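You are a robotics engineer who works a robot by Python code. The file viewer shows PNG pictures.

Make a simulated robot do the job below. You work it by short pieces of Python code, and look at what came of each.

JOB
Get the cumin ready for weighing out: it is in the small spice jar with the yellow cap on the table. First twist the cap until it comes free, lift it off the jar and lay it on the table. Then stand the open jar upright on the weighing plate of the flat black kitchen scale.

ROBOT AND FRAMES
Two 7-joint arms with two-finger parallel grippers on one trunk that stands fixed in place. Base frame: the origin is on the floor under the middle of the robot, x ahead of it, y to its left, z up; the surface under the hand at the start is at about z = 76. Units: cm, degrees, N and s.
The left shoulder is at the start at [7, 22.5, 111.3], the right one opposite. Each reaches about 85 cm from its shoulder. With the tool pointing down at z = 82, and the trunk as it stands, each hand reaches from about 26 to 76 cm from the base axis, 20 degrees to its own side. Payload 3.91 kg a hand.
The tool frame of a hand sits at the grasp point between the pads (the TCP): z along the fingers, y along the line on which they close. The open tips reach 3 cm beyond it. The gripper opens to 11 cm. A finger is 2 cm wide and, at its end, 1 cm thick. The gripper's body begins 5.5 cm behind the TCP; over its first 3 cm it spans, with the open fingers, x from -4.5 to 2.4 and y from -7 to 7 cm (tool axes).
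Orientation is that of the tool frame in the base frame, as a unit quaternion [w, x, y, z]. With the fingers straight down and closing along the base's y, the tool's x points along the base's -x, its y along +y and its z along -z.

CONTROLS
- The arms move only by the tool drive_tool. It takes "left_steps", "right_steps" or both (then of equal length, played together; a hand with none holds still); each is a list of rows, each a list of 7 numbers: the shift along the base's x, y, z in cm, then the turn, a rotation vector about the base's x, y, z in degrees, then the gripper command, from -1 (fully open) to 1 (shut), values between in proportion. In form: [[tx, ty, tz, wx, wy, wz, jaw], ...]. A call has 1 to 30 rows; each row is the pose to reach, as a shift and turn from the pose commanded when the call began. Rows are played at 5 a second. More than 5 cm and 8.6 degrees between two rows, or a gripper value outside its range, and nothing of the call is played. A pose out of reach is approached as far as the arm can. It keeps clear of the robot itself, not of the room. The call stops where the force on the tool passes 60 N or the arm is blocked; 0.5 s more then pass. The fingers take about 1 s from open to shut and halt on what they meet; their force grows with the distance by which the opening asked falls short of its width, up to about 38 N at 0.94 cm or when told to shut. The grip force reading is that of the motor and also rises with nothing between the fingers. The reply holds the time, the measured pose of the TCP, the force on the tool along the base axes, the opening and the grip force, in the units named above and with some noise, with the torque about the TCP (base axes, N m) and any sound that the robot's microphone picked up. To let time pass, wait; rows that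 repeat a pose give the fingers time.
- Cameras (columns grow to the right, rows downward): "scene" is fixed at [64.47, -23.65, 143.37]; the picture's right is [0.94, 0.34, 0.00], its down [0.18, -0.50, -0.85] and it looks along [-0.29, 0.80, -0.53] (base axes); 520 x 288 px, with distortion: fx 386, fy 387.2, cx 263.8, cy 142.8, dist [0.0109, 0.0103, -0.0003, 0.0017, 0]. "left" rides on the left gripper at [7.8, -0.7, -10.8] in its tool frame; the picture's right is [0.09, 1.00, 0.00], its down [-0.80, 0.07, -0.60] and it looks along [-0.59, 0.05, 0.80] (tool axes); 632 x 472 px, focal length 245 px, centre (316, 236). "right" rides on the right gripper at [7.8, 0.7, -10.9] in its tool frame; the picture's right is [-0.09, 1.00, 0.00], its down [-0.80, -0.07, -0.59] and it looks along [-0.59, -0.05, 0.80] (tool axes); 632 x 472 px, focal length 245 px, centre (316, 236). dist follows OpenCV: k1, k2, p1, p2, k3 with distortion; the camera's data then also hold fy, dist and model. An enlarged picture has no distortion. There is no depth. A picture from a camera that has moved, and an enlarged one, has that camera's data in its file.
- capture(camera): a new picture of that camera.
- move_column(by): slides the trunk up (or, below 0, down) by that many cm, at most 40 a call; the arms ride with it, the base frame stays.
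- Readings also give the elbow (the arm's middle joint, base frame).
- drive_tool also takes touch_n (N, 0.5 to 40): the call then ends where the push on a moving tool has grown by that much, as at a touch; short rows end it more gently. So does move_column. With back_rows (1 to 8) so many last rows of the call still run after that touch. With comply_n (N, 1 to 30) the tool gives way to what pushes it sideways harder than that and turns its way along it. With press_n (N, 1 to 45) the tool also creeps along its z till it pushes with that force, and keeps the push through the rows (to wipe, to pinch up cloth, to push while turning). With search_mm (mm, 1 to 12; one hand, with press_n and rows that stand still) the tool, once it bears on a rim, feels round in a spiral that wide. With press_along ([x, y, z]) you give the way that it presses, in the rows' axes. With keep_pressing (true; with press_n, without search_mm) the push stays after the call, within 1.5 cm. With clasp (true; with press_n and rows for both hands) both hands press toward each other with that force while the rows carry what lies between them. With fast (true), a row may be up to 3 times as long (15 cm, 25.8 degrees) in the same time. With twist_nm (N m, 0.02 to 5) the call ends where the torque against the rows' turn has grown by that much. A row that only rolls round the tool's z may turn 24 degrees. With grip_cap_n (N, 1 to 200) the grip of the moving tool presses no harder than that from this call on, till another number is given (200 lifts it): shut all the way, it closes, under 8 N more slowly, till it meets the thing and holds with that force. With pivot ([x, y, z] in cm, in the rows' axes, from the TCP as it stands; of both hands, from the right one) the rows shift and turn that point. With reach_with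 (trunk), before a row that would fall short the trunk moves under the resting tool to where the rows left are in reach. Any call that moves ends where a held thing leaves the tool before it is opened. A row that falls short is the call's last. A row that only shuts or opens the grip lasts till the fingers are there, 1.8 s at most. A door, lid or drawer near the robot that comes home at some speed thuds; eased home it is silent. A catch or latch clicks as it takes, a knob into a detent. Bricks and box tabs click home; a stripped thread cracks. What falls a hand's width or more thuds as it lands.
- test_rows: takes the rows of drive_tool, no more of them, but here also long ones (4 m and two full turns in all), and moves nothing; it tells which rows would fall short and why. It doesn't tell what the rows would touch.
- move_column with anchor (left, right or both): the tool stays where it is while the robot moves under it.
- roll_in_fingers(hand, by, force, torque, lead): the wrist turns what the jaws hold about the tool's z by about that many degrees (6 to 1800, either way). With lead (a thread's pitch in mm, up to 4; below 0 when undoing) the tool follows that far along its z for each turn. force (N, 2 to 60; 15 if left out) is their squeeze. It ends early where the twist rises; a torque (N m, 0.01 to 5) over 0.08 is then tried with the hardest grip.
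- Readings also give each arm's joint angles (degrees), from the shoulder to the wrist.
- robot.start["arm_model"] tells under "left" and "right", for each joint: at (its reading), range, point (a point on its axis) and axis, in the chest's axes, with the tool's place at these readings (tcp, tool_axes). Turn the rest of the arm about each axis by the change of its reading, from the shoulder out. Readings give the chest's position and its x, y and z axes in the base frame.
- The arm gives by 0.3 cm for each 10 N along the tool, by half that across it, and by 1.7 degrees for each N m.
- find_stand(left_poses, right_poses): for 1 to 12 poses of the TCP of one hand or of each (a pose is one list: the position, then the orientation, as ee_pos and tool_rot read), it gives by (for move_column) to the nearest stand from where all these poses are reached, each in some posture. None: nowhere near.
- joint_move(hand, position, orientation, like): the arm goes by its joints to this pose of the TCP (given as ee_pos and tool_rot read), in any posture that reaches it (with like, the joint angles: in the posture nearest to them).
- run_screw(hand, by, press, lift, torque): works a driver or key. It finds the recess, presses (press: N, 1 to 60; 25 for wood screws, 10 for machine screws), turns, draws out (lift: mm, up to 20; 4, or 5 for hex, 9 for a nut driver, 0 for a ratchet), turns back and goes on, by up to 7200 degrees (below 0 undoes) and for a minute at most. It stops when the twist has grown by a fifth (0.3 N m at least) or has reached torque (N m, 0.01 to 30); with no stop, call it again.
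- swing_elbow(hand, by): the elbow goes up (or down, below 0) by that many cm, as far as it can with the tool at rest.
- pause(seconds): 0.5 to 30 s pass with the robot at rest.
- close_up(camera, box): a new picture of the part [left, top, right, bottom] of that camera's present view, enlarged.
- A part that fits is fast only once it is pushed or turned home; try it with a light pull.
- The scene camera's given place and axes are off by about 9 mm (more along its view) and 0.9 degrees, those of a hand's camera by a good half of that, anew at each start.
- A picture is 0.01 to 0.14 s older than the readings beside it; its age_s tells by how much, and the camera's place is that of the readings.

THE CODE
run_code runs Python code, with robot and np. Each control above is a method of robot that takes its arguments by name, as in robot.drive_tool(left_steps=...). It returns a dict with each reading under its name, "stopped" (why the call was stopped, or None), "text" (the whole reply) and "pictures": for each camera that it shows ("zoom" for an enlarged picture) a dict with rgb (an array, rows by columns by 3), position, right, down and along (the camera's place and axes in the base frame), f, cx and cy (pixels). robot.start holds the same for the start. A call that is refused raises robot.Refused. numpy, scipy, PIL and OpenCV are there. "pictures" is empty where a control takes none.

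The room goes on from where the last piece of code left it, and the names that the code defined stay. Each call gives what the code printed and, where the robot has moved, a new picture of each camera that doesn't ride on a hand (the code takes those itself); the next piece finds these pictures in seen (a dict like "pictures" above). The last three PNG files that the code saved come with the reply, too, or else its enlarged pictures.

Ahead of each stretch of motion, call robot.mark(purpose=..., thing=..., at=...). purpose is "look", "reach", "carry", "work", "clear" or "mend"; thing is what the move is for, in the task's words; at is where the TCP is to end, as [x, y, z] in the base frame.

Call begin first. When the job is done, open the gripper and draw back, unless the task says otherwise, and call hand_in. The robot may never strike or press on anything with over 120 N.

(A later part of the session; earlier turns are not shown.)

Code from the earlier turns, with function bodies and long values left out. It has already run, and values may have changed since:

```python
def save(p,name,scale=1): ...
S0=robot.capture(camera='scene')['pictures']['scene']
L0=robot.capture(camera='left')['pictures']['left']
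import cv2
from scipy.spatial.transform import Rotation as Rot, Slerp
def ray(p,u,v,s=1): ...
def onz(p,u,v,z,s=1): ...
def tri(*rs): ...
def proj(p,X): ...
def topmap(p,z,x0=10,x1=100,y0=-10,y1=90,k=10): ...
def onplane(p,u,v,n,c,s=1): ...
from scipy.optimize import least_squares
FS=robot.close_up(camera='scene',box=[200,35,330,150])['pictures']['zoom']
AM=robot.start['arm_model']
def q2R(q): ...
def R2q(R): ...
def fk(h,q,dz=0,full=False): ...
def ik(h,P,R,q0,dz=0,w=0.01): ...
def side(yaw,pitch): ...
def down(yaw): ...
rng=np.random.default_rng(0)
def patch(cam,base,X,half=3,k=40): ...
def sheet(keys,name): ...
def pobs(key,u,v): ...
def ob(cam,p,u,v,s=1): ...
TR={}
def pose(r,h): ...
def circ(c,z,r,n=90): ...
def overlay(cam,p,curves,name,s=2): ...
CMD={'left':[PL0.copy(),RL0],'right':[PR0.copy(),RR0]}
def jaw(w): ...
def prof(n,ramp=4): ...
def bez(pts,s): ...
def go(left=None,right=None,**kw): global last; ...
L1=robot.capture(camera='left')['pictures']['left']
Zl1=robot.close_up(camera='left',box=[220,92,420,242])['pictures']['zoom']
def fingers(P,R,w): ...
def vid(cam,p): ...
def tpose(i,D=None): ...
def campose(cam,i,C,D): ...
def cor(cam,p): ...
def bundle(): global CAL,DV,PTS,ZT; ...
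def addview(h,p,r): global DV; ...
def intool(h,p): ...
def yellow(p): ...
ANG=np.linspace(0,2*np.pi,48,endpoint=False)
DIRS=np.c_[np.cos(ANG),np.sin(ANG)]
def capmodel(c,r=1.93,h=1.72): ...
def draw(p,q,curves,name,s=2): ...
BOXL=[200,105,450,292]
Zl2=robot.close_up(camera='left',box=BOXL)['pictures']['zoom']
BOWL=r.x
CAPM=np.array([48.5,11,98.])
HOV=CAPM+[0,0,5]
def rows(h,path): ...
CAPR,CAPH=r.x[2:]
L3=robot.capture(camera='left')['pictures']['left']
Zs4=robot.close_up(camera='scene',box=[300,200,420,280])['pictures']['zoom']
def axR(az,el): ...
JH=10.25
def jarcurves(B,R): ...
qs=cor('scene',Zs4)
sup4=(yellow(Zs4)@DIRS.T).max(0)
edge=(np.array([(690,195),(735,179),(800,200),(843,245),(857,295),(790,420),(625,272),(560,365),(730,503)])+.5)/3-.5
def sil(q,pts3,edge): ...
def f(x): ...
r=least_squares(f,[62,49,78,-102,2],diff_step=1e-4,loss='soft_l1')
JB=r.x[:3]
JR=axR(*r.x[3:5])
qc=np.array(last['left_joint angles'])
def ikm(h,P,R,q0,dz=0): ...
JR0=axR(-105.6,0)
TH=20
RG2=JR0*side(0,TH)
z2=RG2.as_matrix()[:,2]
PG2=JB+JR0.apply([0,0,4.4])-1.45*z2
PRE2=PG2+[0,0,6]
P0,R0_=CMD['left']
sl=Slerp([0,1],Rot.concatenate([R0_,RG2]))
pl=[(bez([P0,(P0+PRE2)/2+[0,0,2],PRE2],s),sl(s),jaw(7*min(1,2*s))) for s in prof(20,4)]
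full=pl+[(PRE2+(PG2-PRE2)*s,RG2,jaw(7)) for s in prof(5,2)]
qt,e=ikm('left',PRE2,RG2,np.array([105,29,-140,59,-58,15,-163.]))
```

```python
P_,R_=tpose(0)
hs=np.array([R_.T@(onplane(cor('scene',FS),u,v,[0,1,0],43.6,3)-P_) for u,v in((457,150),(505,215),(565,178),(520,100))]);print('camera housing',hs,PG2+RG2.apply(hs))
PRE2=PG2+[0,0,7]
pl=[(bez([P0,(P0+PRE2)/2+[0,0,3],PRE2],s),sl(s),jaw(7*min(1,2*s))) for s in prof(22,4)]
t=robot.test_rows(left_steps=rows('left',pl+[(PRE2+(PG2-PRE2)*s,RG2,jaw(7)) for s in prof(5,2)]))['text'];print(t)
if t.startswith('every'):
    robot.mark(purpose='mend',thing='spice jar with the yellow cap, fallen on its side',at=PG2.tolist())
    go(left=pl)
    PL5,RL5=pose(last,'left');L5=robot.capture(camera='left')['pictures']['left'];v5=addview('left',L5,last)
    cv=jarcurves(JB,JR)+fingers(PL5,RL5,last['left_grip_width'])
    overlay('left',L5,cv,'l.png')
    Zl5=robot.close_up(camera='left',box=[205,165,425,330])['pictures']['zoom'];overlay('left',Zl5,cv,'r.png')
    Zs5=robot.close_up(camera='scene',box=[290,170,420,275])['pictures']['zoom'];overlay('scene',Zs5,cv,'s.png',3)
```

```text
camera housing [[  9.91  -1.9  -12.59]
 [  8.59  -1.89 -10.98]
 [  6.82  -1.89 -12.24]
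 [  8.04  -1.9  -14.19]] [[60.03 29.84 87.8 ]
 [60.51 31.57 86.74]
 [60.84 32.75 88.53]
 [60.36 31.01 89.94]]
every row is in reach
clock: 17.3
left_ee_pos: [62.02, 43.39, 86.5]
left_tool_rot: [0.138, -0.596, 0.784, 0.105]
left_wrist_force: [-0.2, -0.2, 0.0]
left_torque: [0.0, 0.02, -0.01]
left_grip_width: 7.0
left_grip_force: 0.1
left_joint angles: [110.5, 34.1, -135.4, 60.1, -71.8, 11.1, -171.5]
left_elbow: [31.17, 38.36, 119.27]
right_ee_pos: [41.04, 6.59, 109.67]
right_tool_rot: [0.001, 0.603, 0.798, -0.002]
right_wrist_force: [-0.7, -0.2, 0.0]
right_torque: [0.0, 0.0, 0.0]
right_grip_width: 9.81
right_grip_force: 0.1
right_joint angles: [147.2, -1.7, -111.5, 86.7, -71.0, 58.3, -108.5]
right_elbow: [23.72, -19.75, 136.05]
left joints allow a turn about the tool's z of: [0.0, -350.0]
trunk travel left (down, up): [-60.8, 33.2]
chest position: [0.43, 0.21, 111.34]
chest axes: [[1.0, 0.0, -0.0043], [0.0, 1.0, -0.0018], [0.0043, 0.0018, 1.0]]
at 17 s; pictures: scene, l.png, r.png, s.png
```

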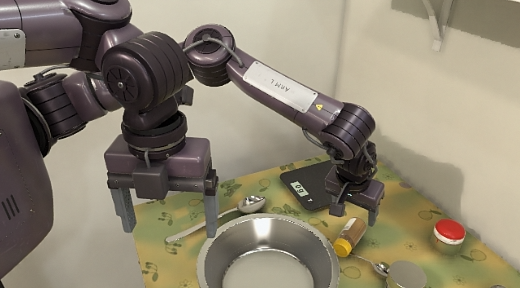

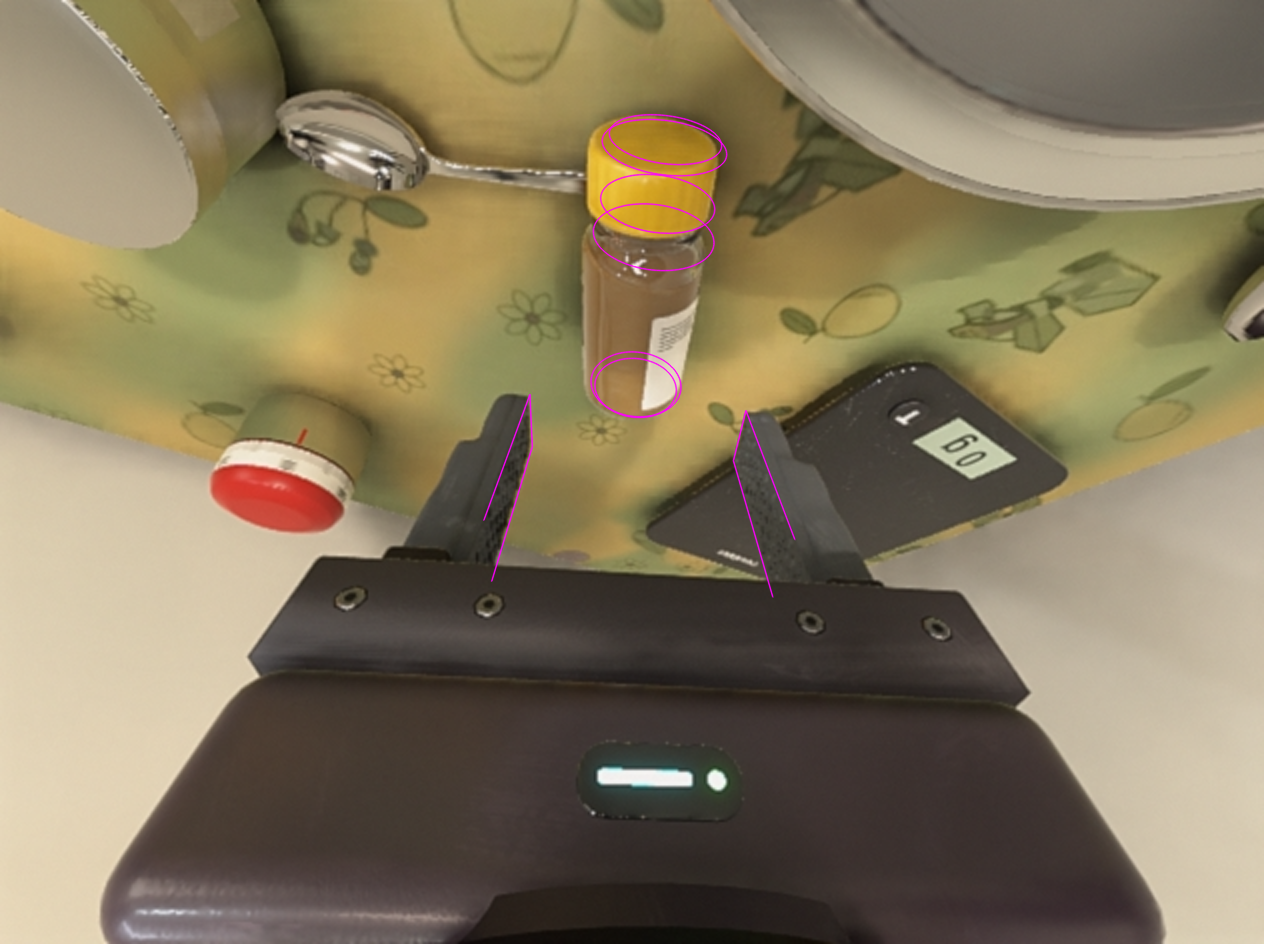

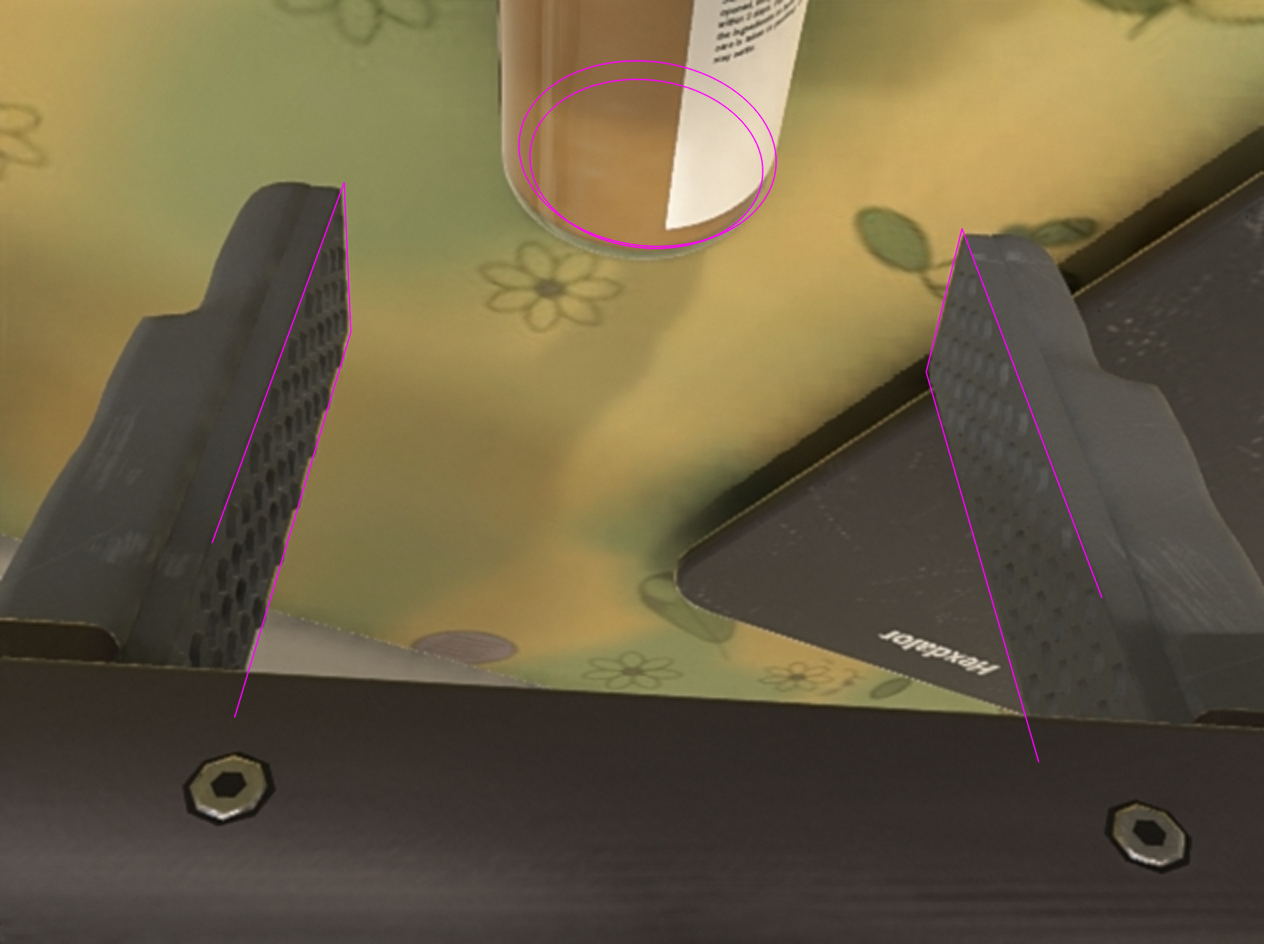

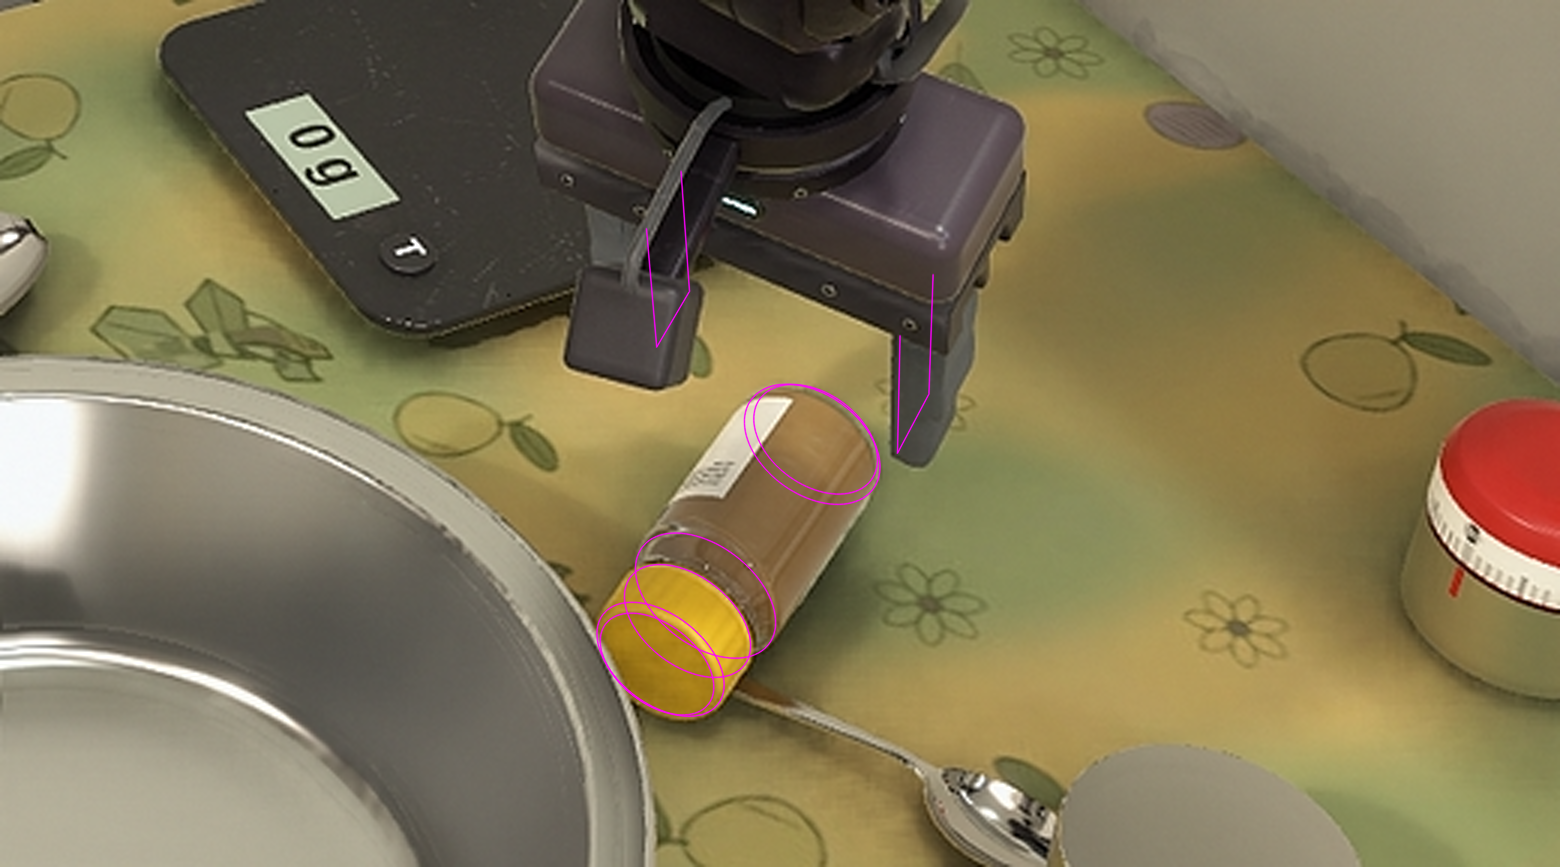

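```python
TR[0]['obs'].append(ob('left',L5,532,317,2));TR['f2']['obs'].append(ob('left',Zl5,549,288,2));TR['f3']['obs']+=[ob('left',L5,398,373,2),ob('scene',Zs4,1326,499,3)]
TR['f4']['obs'].append(ob('left',Zl5,633,672,2));TR['f5']['obs'].append(ob('left',Zl5,797,677,2));TR[1]['obs'].append(ob('left',Zl5,893,239,2));TR[11]['obs'].append(ob('left',L5,974,457,2))
TR['f6']=dict(kind='table',obs=[ob('left',Zl1,974,92,2),ob('left',L5,118,299,2)])
bundle()
Zl6=robot.close_up(camera='left',box=[215,50,435,215])['pictures']['zoom']
ql=cor('left',Zl6);qs=cor('scene',Zs4);ql5=cor('left',Zl5);sup6=(yellow(Zl6)@DIRS.T).max(0)
e5=(np.array([(499,20),(502,150),(540,225),(640,261),(730,238),(778,165),(806,20)])+.5)/2-.5
e6=(np.array([(583,260),(703,270)])+.5)/2-.5
def f(x):
    B=x[:3];R=axR(*x[3:5]);H,cr,jr,ch=x[5:9];cap=B+R.apply(capmodel([0,0,H],cr,ch));body=B+R.apply(np.vstack([circ([0,0],z,r) for z,r in((0,jr-.2),(.25,jr),(7.3,jr))]))
    return np.r_[((proj(qs,cap)@DIRS.T).max(0)-sup4)*.5,((proj(ql,cap)@DIRS.T).max(0)-sup6)*.5,sil(qs,body,edge),sil(ql5,body,e5),sil(cor('left',L5),body,e6)]
r=least_squares(f,[*JB,-105,1,10.25,1.88,2.1,1.8],diff_step=1e-4,loss='soft_l1');print(r.x,np.std(r.fun))
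JB=r.x[:3];JR=axR(*r.x[3:5]);JAZ,JEL=r.x[3:5]
overlay('left',Zl6,jarcurves(JB,JR),'l.png')
```

```text
[[-0.07  0.11 -0.18 -0.33  0.36 -0.42]
 [ 0.67 -0.12 -0.3   0.37 -0.24  0.21]
 [-0.35  0.18  0.72 -0.19  0.05  0.01]] [75.97  0.96  2.98] 
 [[ 0.1  -0.03  0.03  0.03  0.03 -0.02]
 [ 0.03  0.16  0.03 -0.08 -0.04  0.13]
 [-0.03 -0.15  0.07  0.    0.09  0.01]
 [ 0.   -0.    0.   -0.   -0.   -0.  ]
 [ 0.   -0.   -0.    0.    0.   -0.  ]
 [-0.1   0.02 -0.13 -0.09  0.1  -0.09]] rms 0.39859455876617855 1.8094991055265444
{11: array([45.79, 56.85, 77.73]), 12: array([49.24, 54.73, 77.79]), 'cap': array([63.57, 49.44, 86.24])}
[  63.18   48.09   78.02 -104.73    0.32   10.17    1.9     2.19    1.75] 0.6617383058693059
at 17 s; pictures: l.png
```

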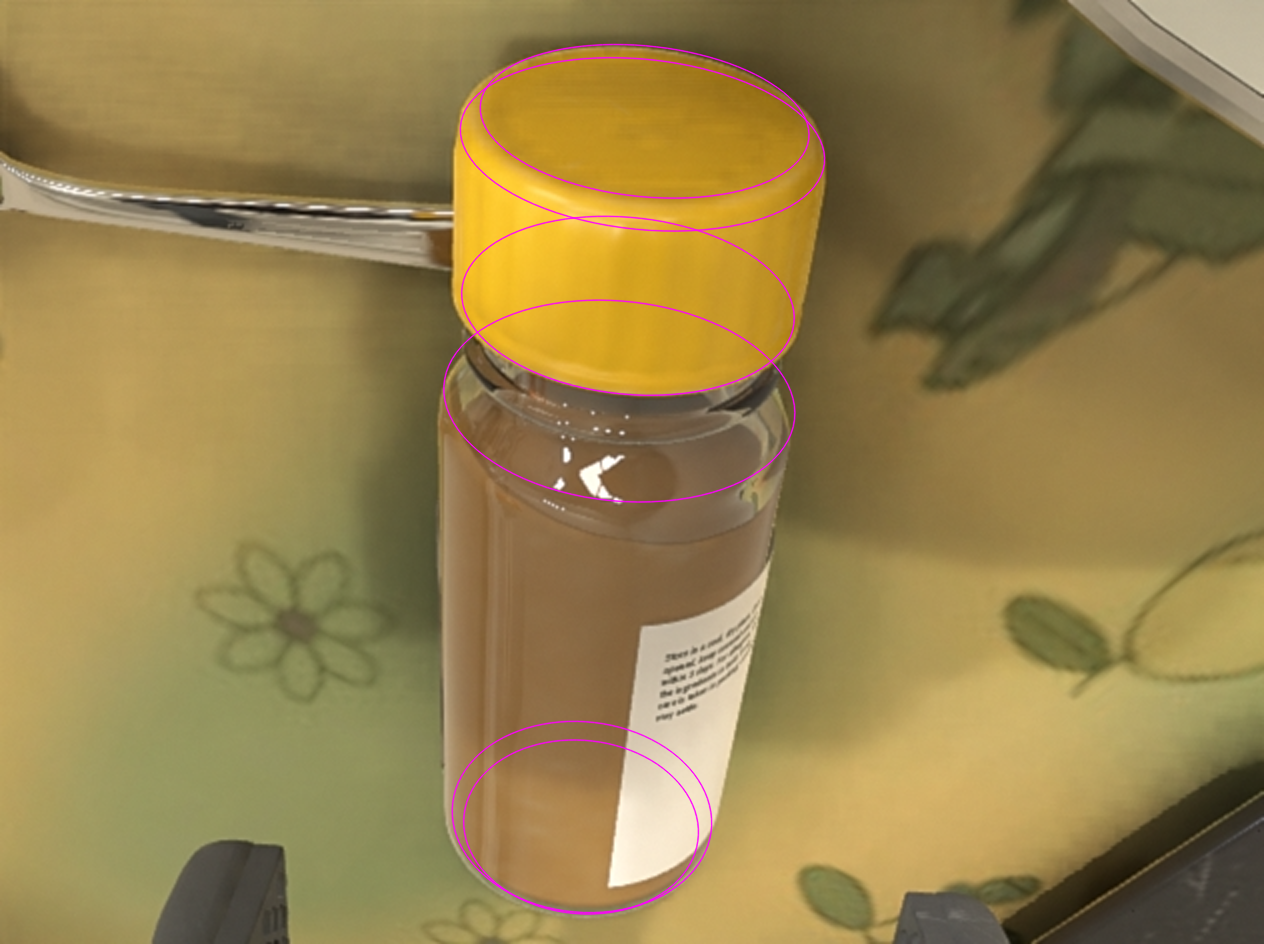

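```python
JH,CAPR,CAPH=10.2,1.9,1.77
JR0=axR(JAZ,0);RG2=JR0*side(0,TH);z2=RG2.as_matrix()[:,2]
PG2=JB+JR0.apply([0,0,4.4])-1.35*z2+[-.04,.05,0];print(PG2)
P0=CMD['left'][0]
pl=[(P0+(PG2-P0)*s,RG2,jaw(7-.6*s)) for s in prof(7,3)]+[(PG2,RG2,jaw(5.3)),(PG2,RG2,1.)]
t=robot.test_rows(left_steps=rows('left',pl))['text'];print(t)
assert t.startswith('every')
go(left=pl)
Za=robot.close_up(camera='left',box=BOXL)['pictures']['zoom'];save(Za,'r.png',2)
if not last['stopped'] and 3.8<last['left_grip_width']<4.5:
    go(left=[(PG2+[0,0,2*s],RG2,1.) for s in prof(4,2)])
    Zb=robot.close_up(camera='left',box=BOXL)['pictures']['zoom'];save(Zb,'l.png',2)
save(robot.close_up(camera='scene',box=[290,180,420,285])['pictures']['zoom'],'s.png',3)
```

```text
[61.91 43.44 79.29]
every row is in reach
clock: 20.6
left_ee_pos: [61.99, 43.52, 79.39]
left_tool_rot: [0.137, -0.602, 0.779, 0.105]
left_wrist_force: [0.9, 0.2, 1.3]
left_mean force: [0.51, 0.07, 0.5]
left_torque: [0.02, 0.0, -0.01]
left_grip_width: 4.19
left_grip_force: 38.2
left_joint angles: [101.8, 33.1, -135.2, 57.0, -65.2, 9.0, -168.5]
left_elbow: [32.5, 37.8, 115.08]
right_ee_pos: [41.04, 6.59, 109.67]
right_tool_rot: [0.001, 0.603, 0.798, -0.002]
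right_wrist_force: [-0.1, -0.3, 0.1]
right_mean force: [0.37, -0.25, -0.04]
right_torque: [0.0, -0.02, 0.0]
right_grip_width: 9.81
right_grip_force: 0.1
right_joint angles: [147.2, -1.8, -111.5, 86.7, -71.0, 58.3, -108.5]
right_elbow: [23.72, -19.75, 136.05]
left joints allow a turn about the tool's z of: [10.0, -360.0]
trunk travel left (down, up): [-60.8, 33.2]
chest position: [0.44, 0.19, 111.34]
chest axes: [[1.0, 0.0, -0.0044], [0.0, 1.0, -0.0017], [0.0044, 0.0017, 1.0]]
clock: 21.7
left_ee_pos: [61.98, 43.46, 81.32]
left_tool_rot: [0.137, -0.602, 0.78, 0.104]
left_wrist_force: [0.6, 0.1, -0.5]
left_torque: [0.01, 0.04, 0.0]
left_grip_width: 4.19
left_grip_force: 37.5
left_joint angles: [104.2, 33.4, -135.1, 57.9, -67.2, 9.6, -169.2]
left_elbow: [32.31, 37.93, 116.29]
right_ee_pos: [41.06, 6.6, 109.68]
right_tool_rot: [0.001, 0.603, 0.798, -0.002]
right_wrist_force: [-0.1, 0.4, 0.4]
right_torque: [0.01, -0.02, -0.01]
right_grip_width: 9.81
right_grip_force: 0.0
right_joint angles: [147.2, -1.7, -111.5, 86.7, -71.0, 58.3, -108.5]
right_elbow: [23.72, -19.75, 136.05]
left joints allow a turn about the tool's z of: [0.0, -360.0]
trunk travel left (down, up): [-60.8, 33.2]
chest position: [0.46, 0.22, 111.34]
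chest axes: [[1.0, 0.0, -0.0046], [0.0, 1.0, -0.002], [0.0046, 0.002, 1.0]]
at 22 s; pictures: scene, r.png, l.png, s.png
```

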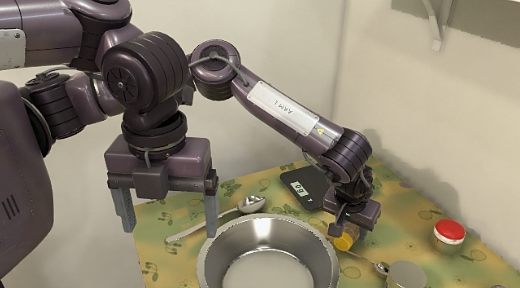

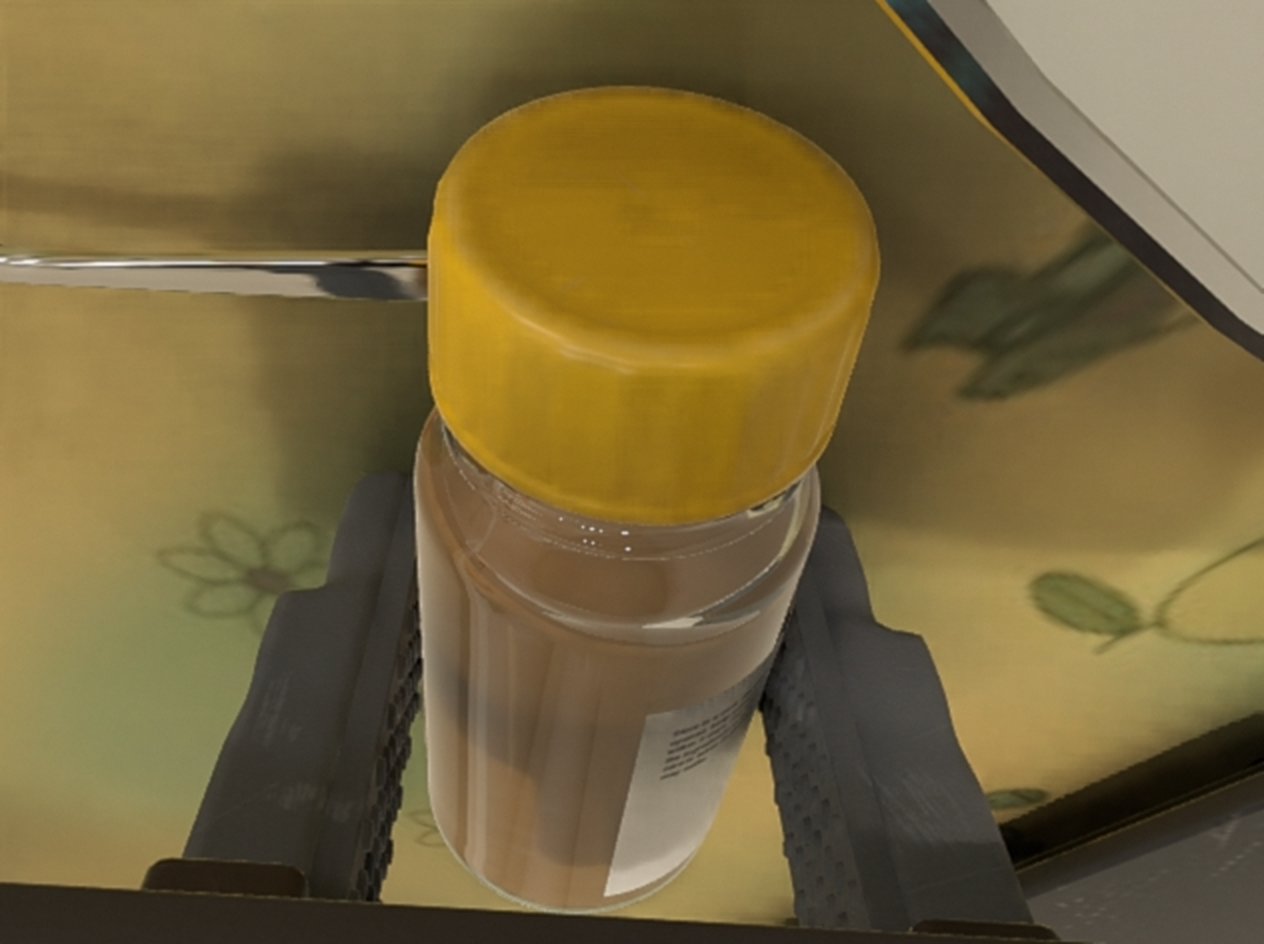

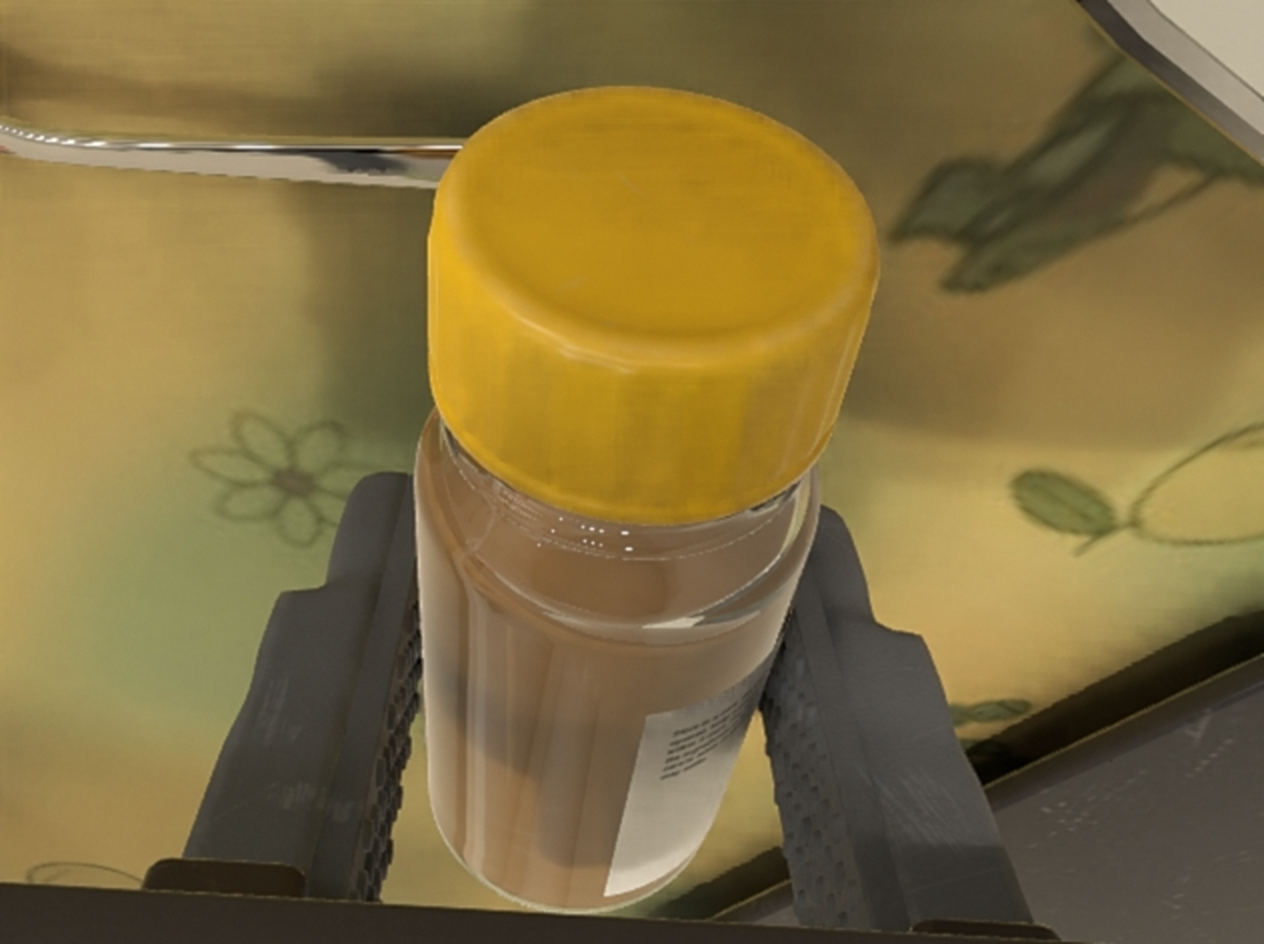

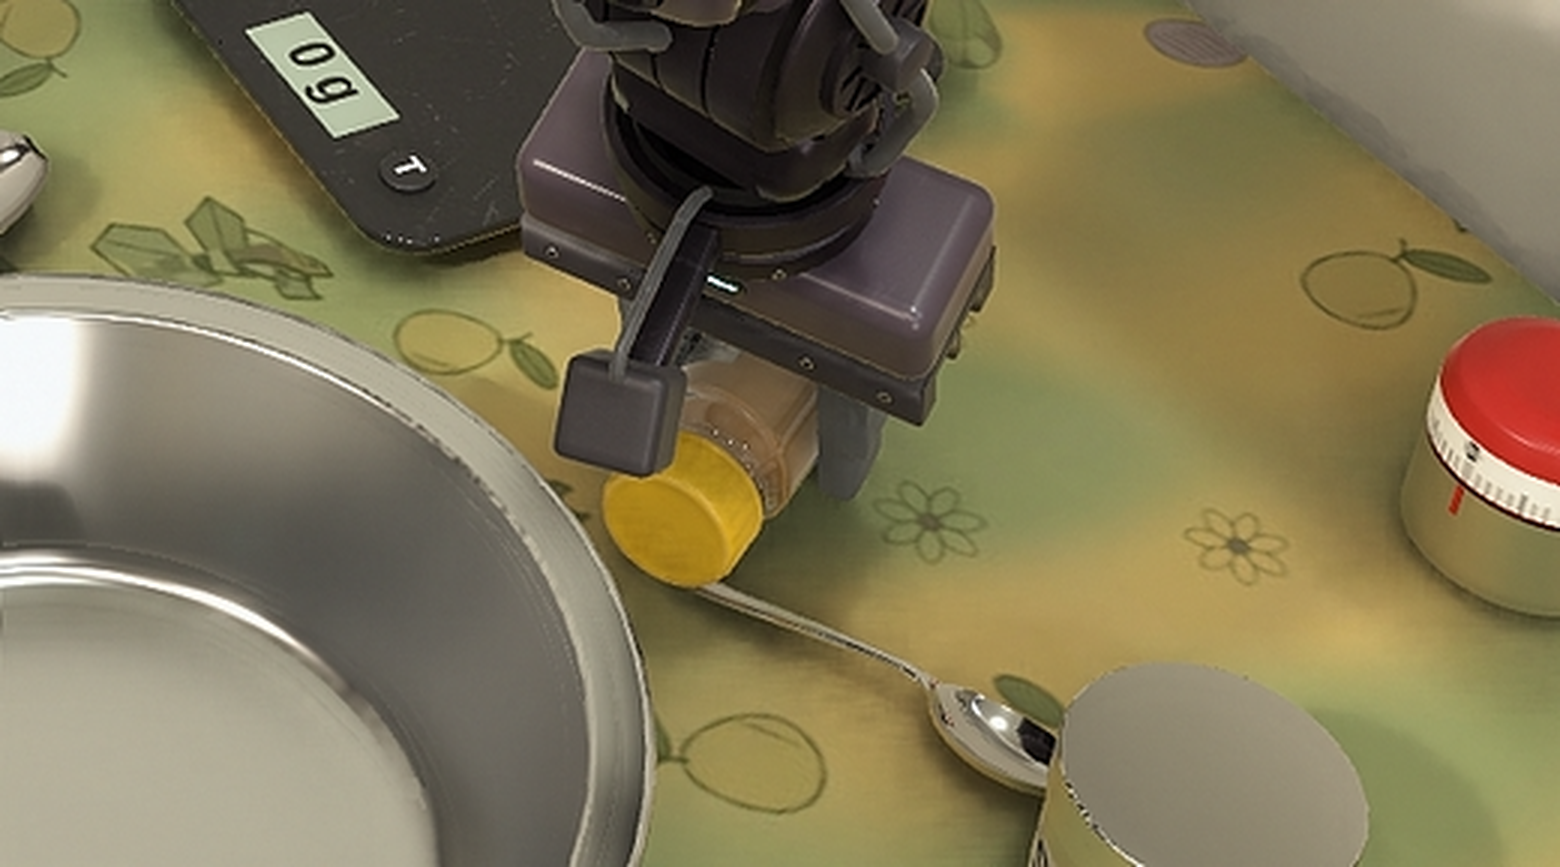

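```python
def yellow(p,smin=172):
    hsv=cv2.cvtColor(np.asarray(p['rgb']).astype('uint8'),cv2.COLOR_RGB2HSV)
    m=((hsv[...,0]>17)&(hsv[...,0]<30)&(hsv[...,1]>smin)&(hsv[...,2]>85)).astype('uint8');m=cv2.morphologyEx(m,cv2.MORPH_OPEN,np.ones((5,5)))
    c=max(cv2.findContours(m,cv2.RETR_EXTERNAL,cv2.CHAIN_APPROX_NONE)[0],key=cv2.contourArea);return c[:,0].astype(float)
S20=side(0,20)
def fit_hand(Z,ecap,ebody,x0=(1.3,0,-4.85,0,0)):
    q=intool('left',Z);ec=(np.array(ecap)+.5)/2-.5;eb=(np.array(ebody)+.5)/2-.5
    def f(x):
        R=Rot.from_rotvec([x[3],x[4],0],degrees=True);T=lambda p:S20.inv().apply(x[:3]+R.apply(p))
        return np.r_[sil(q,T(capmodel([0,0,JH],CAPR,CAPH)),ec),sil(q,T(np.vstack([circ([0,0],z,r) for z,r in((0,1.95),(.25,2.15),(7.3,2.15))])),eb)]
    r=least_squares(lambda y:f(y-10),np.array(x0)+10,diff_step=1e-3);return r.x-10,np.std(r.fun)
print('first grasp',fit_hand(Zl2,[(620,93),(500,119),(423,240),(426,380),(500,498),(640,540),(770,510),(850,375),(877,255),(790,140)],[(413,490),(424,740),(450,845),(500,895),(650,900),(705,845),(765,690),(812,545)]))
xh,e=fit_hand(Zb,[(628,85),(500,120),(428,245),(430,385),(520,493),(650,525),(780,492),(850,378),(879,260),(790,130)],[(415,490),(426,740),(445,843),(500,893),(580,913),(660,893),(710,835),(765,690),(815,540)]);print('now',xh,e)
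HB=S20.inv().apply([1.3,0,-4.87]);CAPT=S20.inv().apply([1.33,0,5.33])
RM=side(-45,20);PM=CAPM-RM.apply(CAPT)
P0,R0_=CMD['left'];sl=Slerp([0,1],Rot.concatenate([R0_,RM]));print(np.degrees((RM*R0_.inv()).magnitude()))
PRc,RRc=CMD['right'];y0=(RRc*down(0).inv()).as_rotvec(degrees=True)[2];print(y0)
hand=np.array([[x,y,z] for x in(-2.4,2.4) for y in(-5.7,5.7) for z in(-5.5,-10)]+[[-4.5,y,z] for y in(-2,2) for z in(-7,-11)]+[[9,y,-10.5] for y in(-2,1)]+[[4.5*np.cos(a),4.5*np.sin(a),z] for a in ANG[::6] for z in(-14,-19,-22)]+list(S20.inv().apply(np.vstack([circ([1.3,0],z,2.15,9) for z in(-4.9,5.3)]))))
pl=[];pr=[];YR=-315
for s,s2 in zip(prof(30,4),prof(30,2)):
    pl.append((bez([P0,P0+[0,0,14],P0+[-3,-6,12],PM+[3,10,0.5],PM],s),sl(np.clip((s-.03)/.97,0,1)),1.))
    pr.append((bez([PRc,[HOV[0]-2,HOV[1]-3,110],HOV],s),down(y0+(YR-y0)*s2),jaw(9.8-3.8*s)))
q=np.array(last['left_joint angles'])
for P,R,g in pl[1::2]:
    q,e=ikm('left',P,R,q);H=P+R.apply(hand);d=np.hypot(np.maximum(0,np.linalg.norm(H[:,:2]-BOWL[:2],axis=1)-BOWL[3]),np.maximum(0,H[:,2]-BOWL[2]))
    print(P,'bowl gap %.1f'%d.min(),q.round(0),fk('left',q,full=True)[2][3].round(0))
print(robot.test_rows(left_steps=rows('left',pl),right_steps=rows('right',pr))['text'])
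```

```text
first grasp (array([ 1.31, -0.02, -4.78, -0.26, -1.44]), np.float64(1.239398954377968))
now [ 1.31 -0.02 -4.78 -0.06 -0.55] 0.9792467994724086
104.35727533523897
-74.31261707439229
[61.89 43.41 82.78] bowl gap 3.2 [ 107.   32. -140.   58.  -66.   13. -168.] [ 33.  37. 117.]
[61.74 43.12 85.71] bowl gap 3.1 [ 111.   35. -139.   59.  -67.   18. -167.] [ 31.  38. 119.]
[61.37 42.39 88.27] bowl gap 4.0 [ 114.   38. -137.   62.  -67.   22. -165.] [ 30.  40. 120.]
[60.78 41.22 90.14] bowl gap 5.8 [ 117.   43. -134.   65.  -67.   24. -161.] [ 28.  42. 121.]
[59.96 39.62 91.44] bowl gap 7.5 [ 119.   48. -131.   70.  -67.   25. -156.] [ 26.  44. 121.]
[58.93 37.6  92.3 ] bowl gap 5.7 [ 120.   54. -127.   76.  -65.   25. -150.] [ 24.  46. 120.]
[57.72 35.19 92.81] bowl gap 4.2 [ 120.   60. -122.   84.  -63.   24. -143.] [ 22.  48. 119.]
[56.35 32.43 93.08] bowl gap 4.1 [ 118.   66. -119.   92.  -58.   23. -134.] [ 20.  49. 117.]
[54.86 29.38 93.18] bowl gap 4.2 [ 115.   72. -114.  100.  -53.   20. -126.] [ 17.  50. 115.]
[53.31 26.11 93.16] bowl gap 4.2 [ 107.   77. -107.  109.  -47.   16. -119.] [ 15.  51. 113.]
[51.75 22.71 93.08] bowl gap 4.2 [  94.   81.  -97.  116.  -39.   11. -113.] [ 14.  52. 112.]
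[50.26 19.26 92.97] bowl gap 4.2 [  80.   83.  -87.  123.  -30.    5. -108.] [ 12.  52. 111.]
[48.91 15.88 92.84] bowl gap 4.3 [  47.   82.  -59.  128.  -22.   -2. -106.] [ 12.  52. 108.]
[47.92 13.08 92.72] bowl gap 4.6 [  17.   76.  -32.  132.  -19.   -9. -109.] [ 11.  51. 104.]
[47.56 11.94 92.67] bowl gap 4.6 [  -3.   40.    1.  131.  -48.  -17. -125.] [ 8. 42. 88.]
every row is in reach
at 22 s; pictures: scene
```

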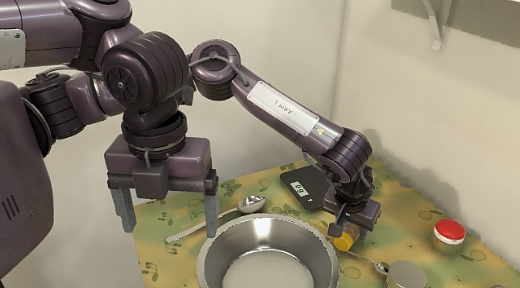

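```python
robot.mark(purpose='carry',thing='spice jar with the yellow cap',at=PM.tolist())
go(left=pl,right=pr)
PL7,RL7=pose(last,'left');PR7,RR7=pose(last,'right');r7=last
L7=robot.capture(camera='left')['pictures']['left'];R7=robot.capture(camera='right')['pictures']['right']
vl=addview('left',L7,last);vr=addview('right',R7,last)
JARC=[S20.inv().apply(k) for k in jarcurves(np.array([1.28,0,-4.8]),Rot.identity())]
cv=[PL7+RL7.apply(k) for k in JARC]+fingers(PL7,RL7,4.2)+fingers(PR7,RR7,last['right_grip_width'])
Zl7=robot.close_up(camera='left',box=[170,20,490,260])['pictures']['zoom'];overlay('left',Zl7,cv,'l.png')
Zr7=robot.close_up(camera='right',box=[220,100,420,250])['pictures']['zoom'];overlay('right',Zr7,cv,'r.png')
Zs7=robot.close_up(camera='scene',box=[170,205,310,288])['pictures']['zoom'];overlay('scene',Zs7,cv,'s.png',3)
```

```text
clock: 28.9
left_ee_pos: [47.53, 11.83, 92.79]
left_tool_rot: [0.22, 0.757, -0.314, 0.53]
left_wrist_force: [-0.2, 0.4, -1.6]
left_torque: [0.02, 0.02, -0.01]
left_grip_width: 4.19
left_grip_force: 38.3
left_joint angles: [88.9, 80.2, -112.7, 133.7, -0.4, -10.9, -103.7]
left_elbow: [14.23, 51.89, 110.49]
right_ee_pos: [48.28, 10.9, 103.07]
right_tool_rot: [-0.002, -0.382, 0.924, -0.002]
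right_wrist_force: [-0.5, -0.4, 0.4]
right_torque: [0.01, -0.01, 0.0]
right_grip_width: 6.09
right_grip_force: 0.0
right_joint angles: [131.5, -15.1, -116.0, 63.7, -76.3, 51.8, 120.6]
right_elbow: [29.07, -12.81, 129.4]
left joints allow a turn about the tool's z of: [70.0, -270.0]
right joints allow a turn about the tool's z of: [50.0, 0.0]
trunk travel left (down, up): [-60.8, 33.2]
chest position: [0.36, 0.26, 111.35]
chest axes: [[1.0, 0.0, -0.0037], [0.0, 1.0, -0.0021], [0.0037, 0.0021, 1.0]]
at 29 s; pictures: scene, l.png, r.png, s.png
```

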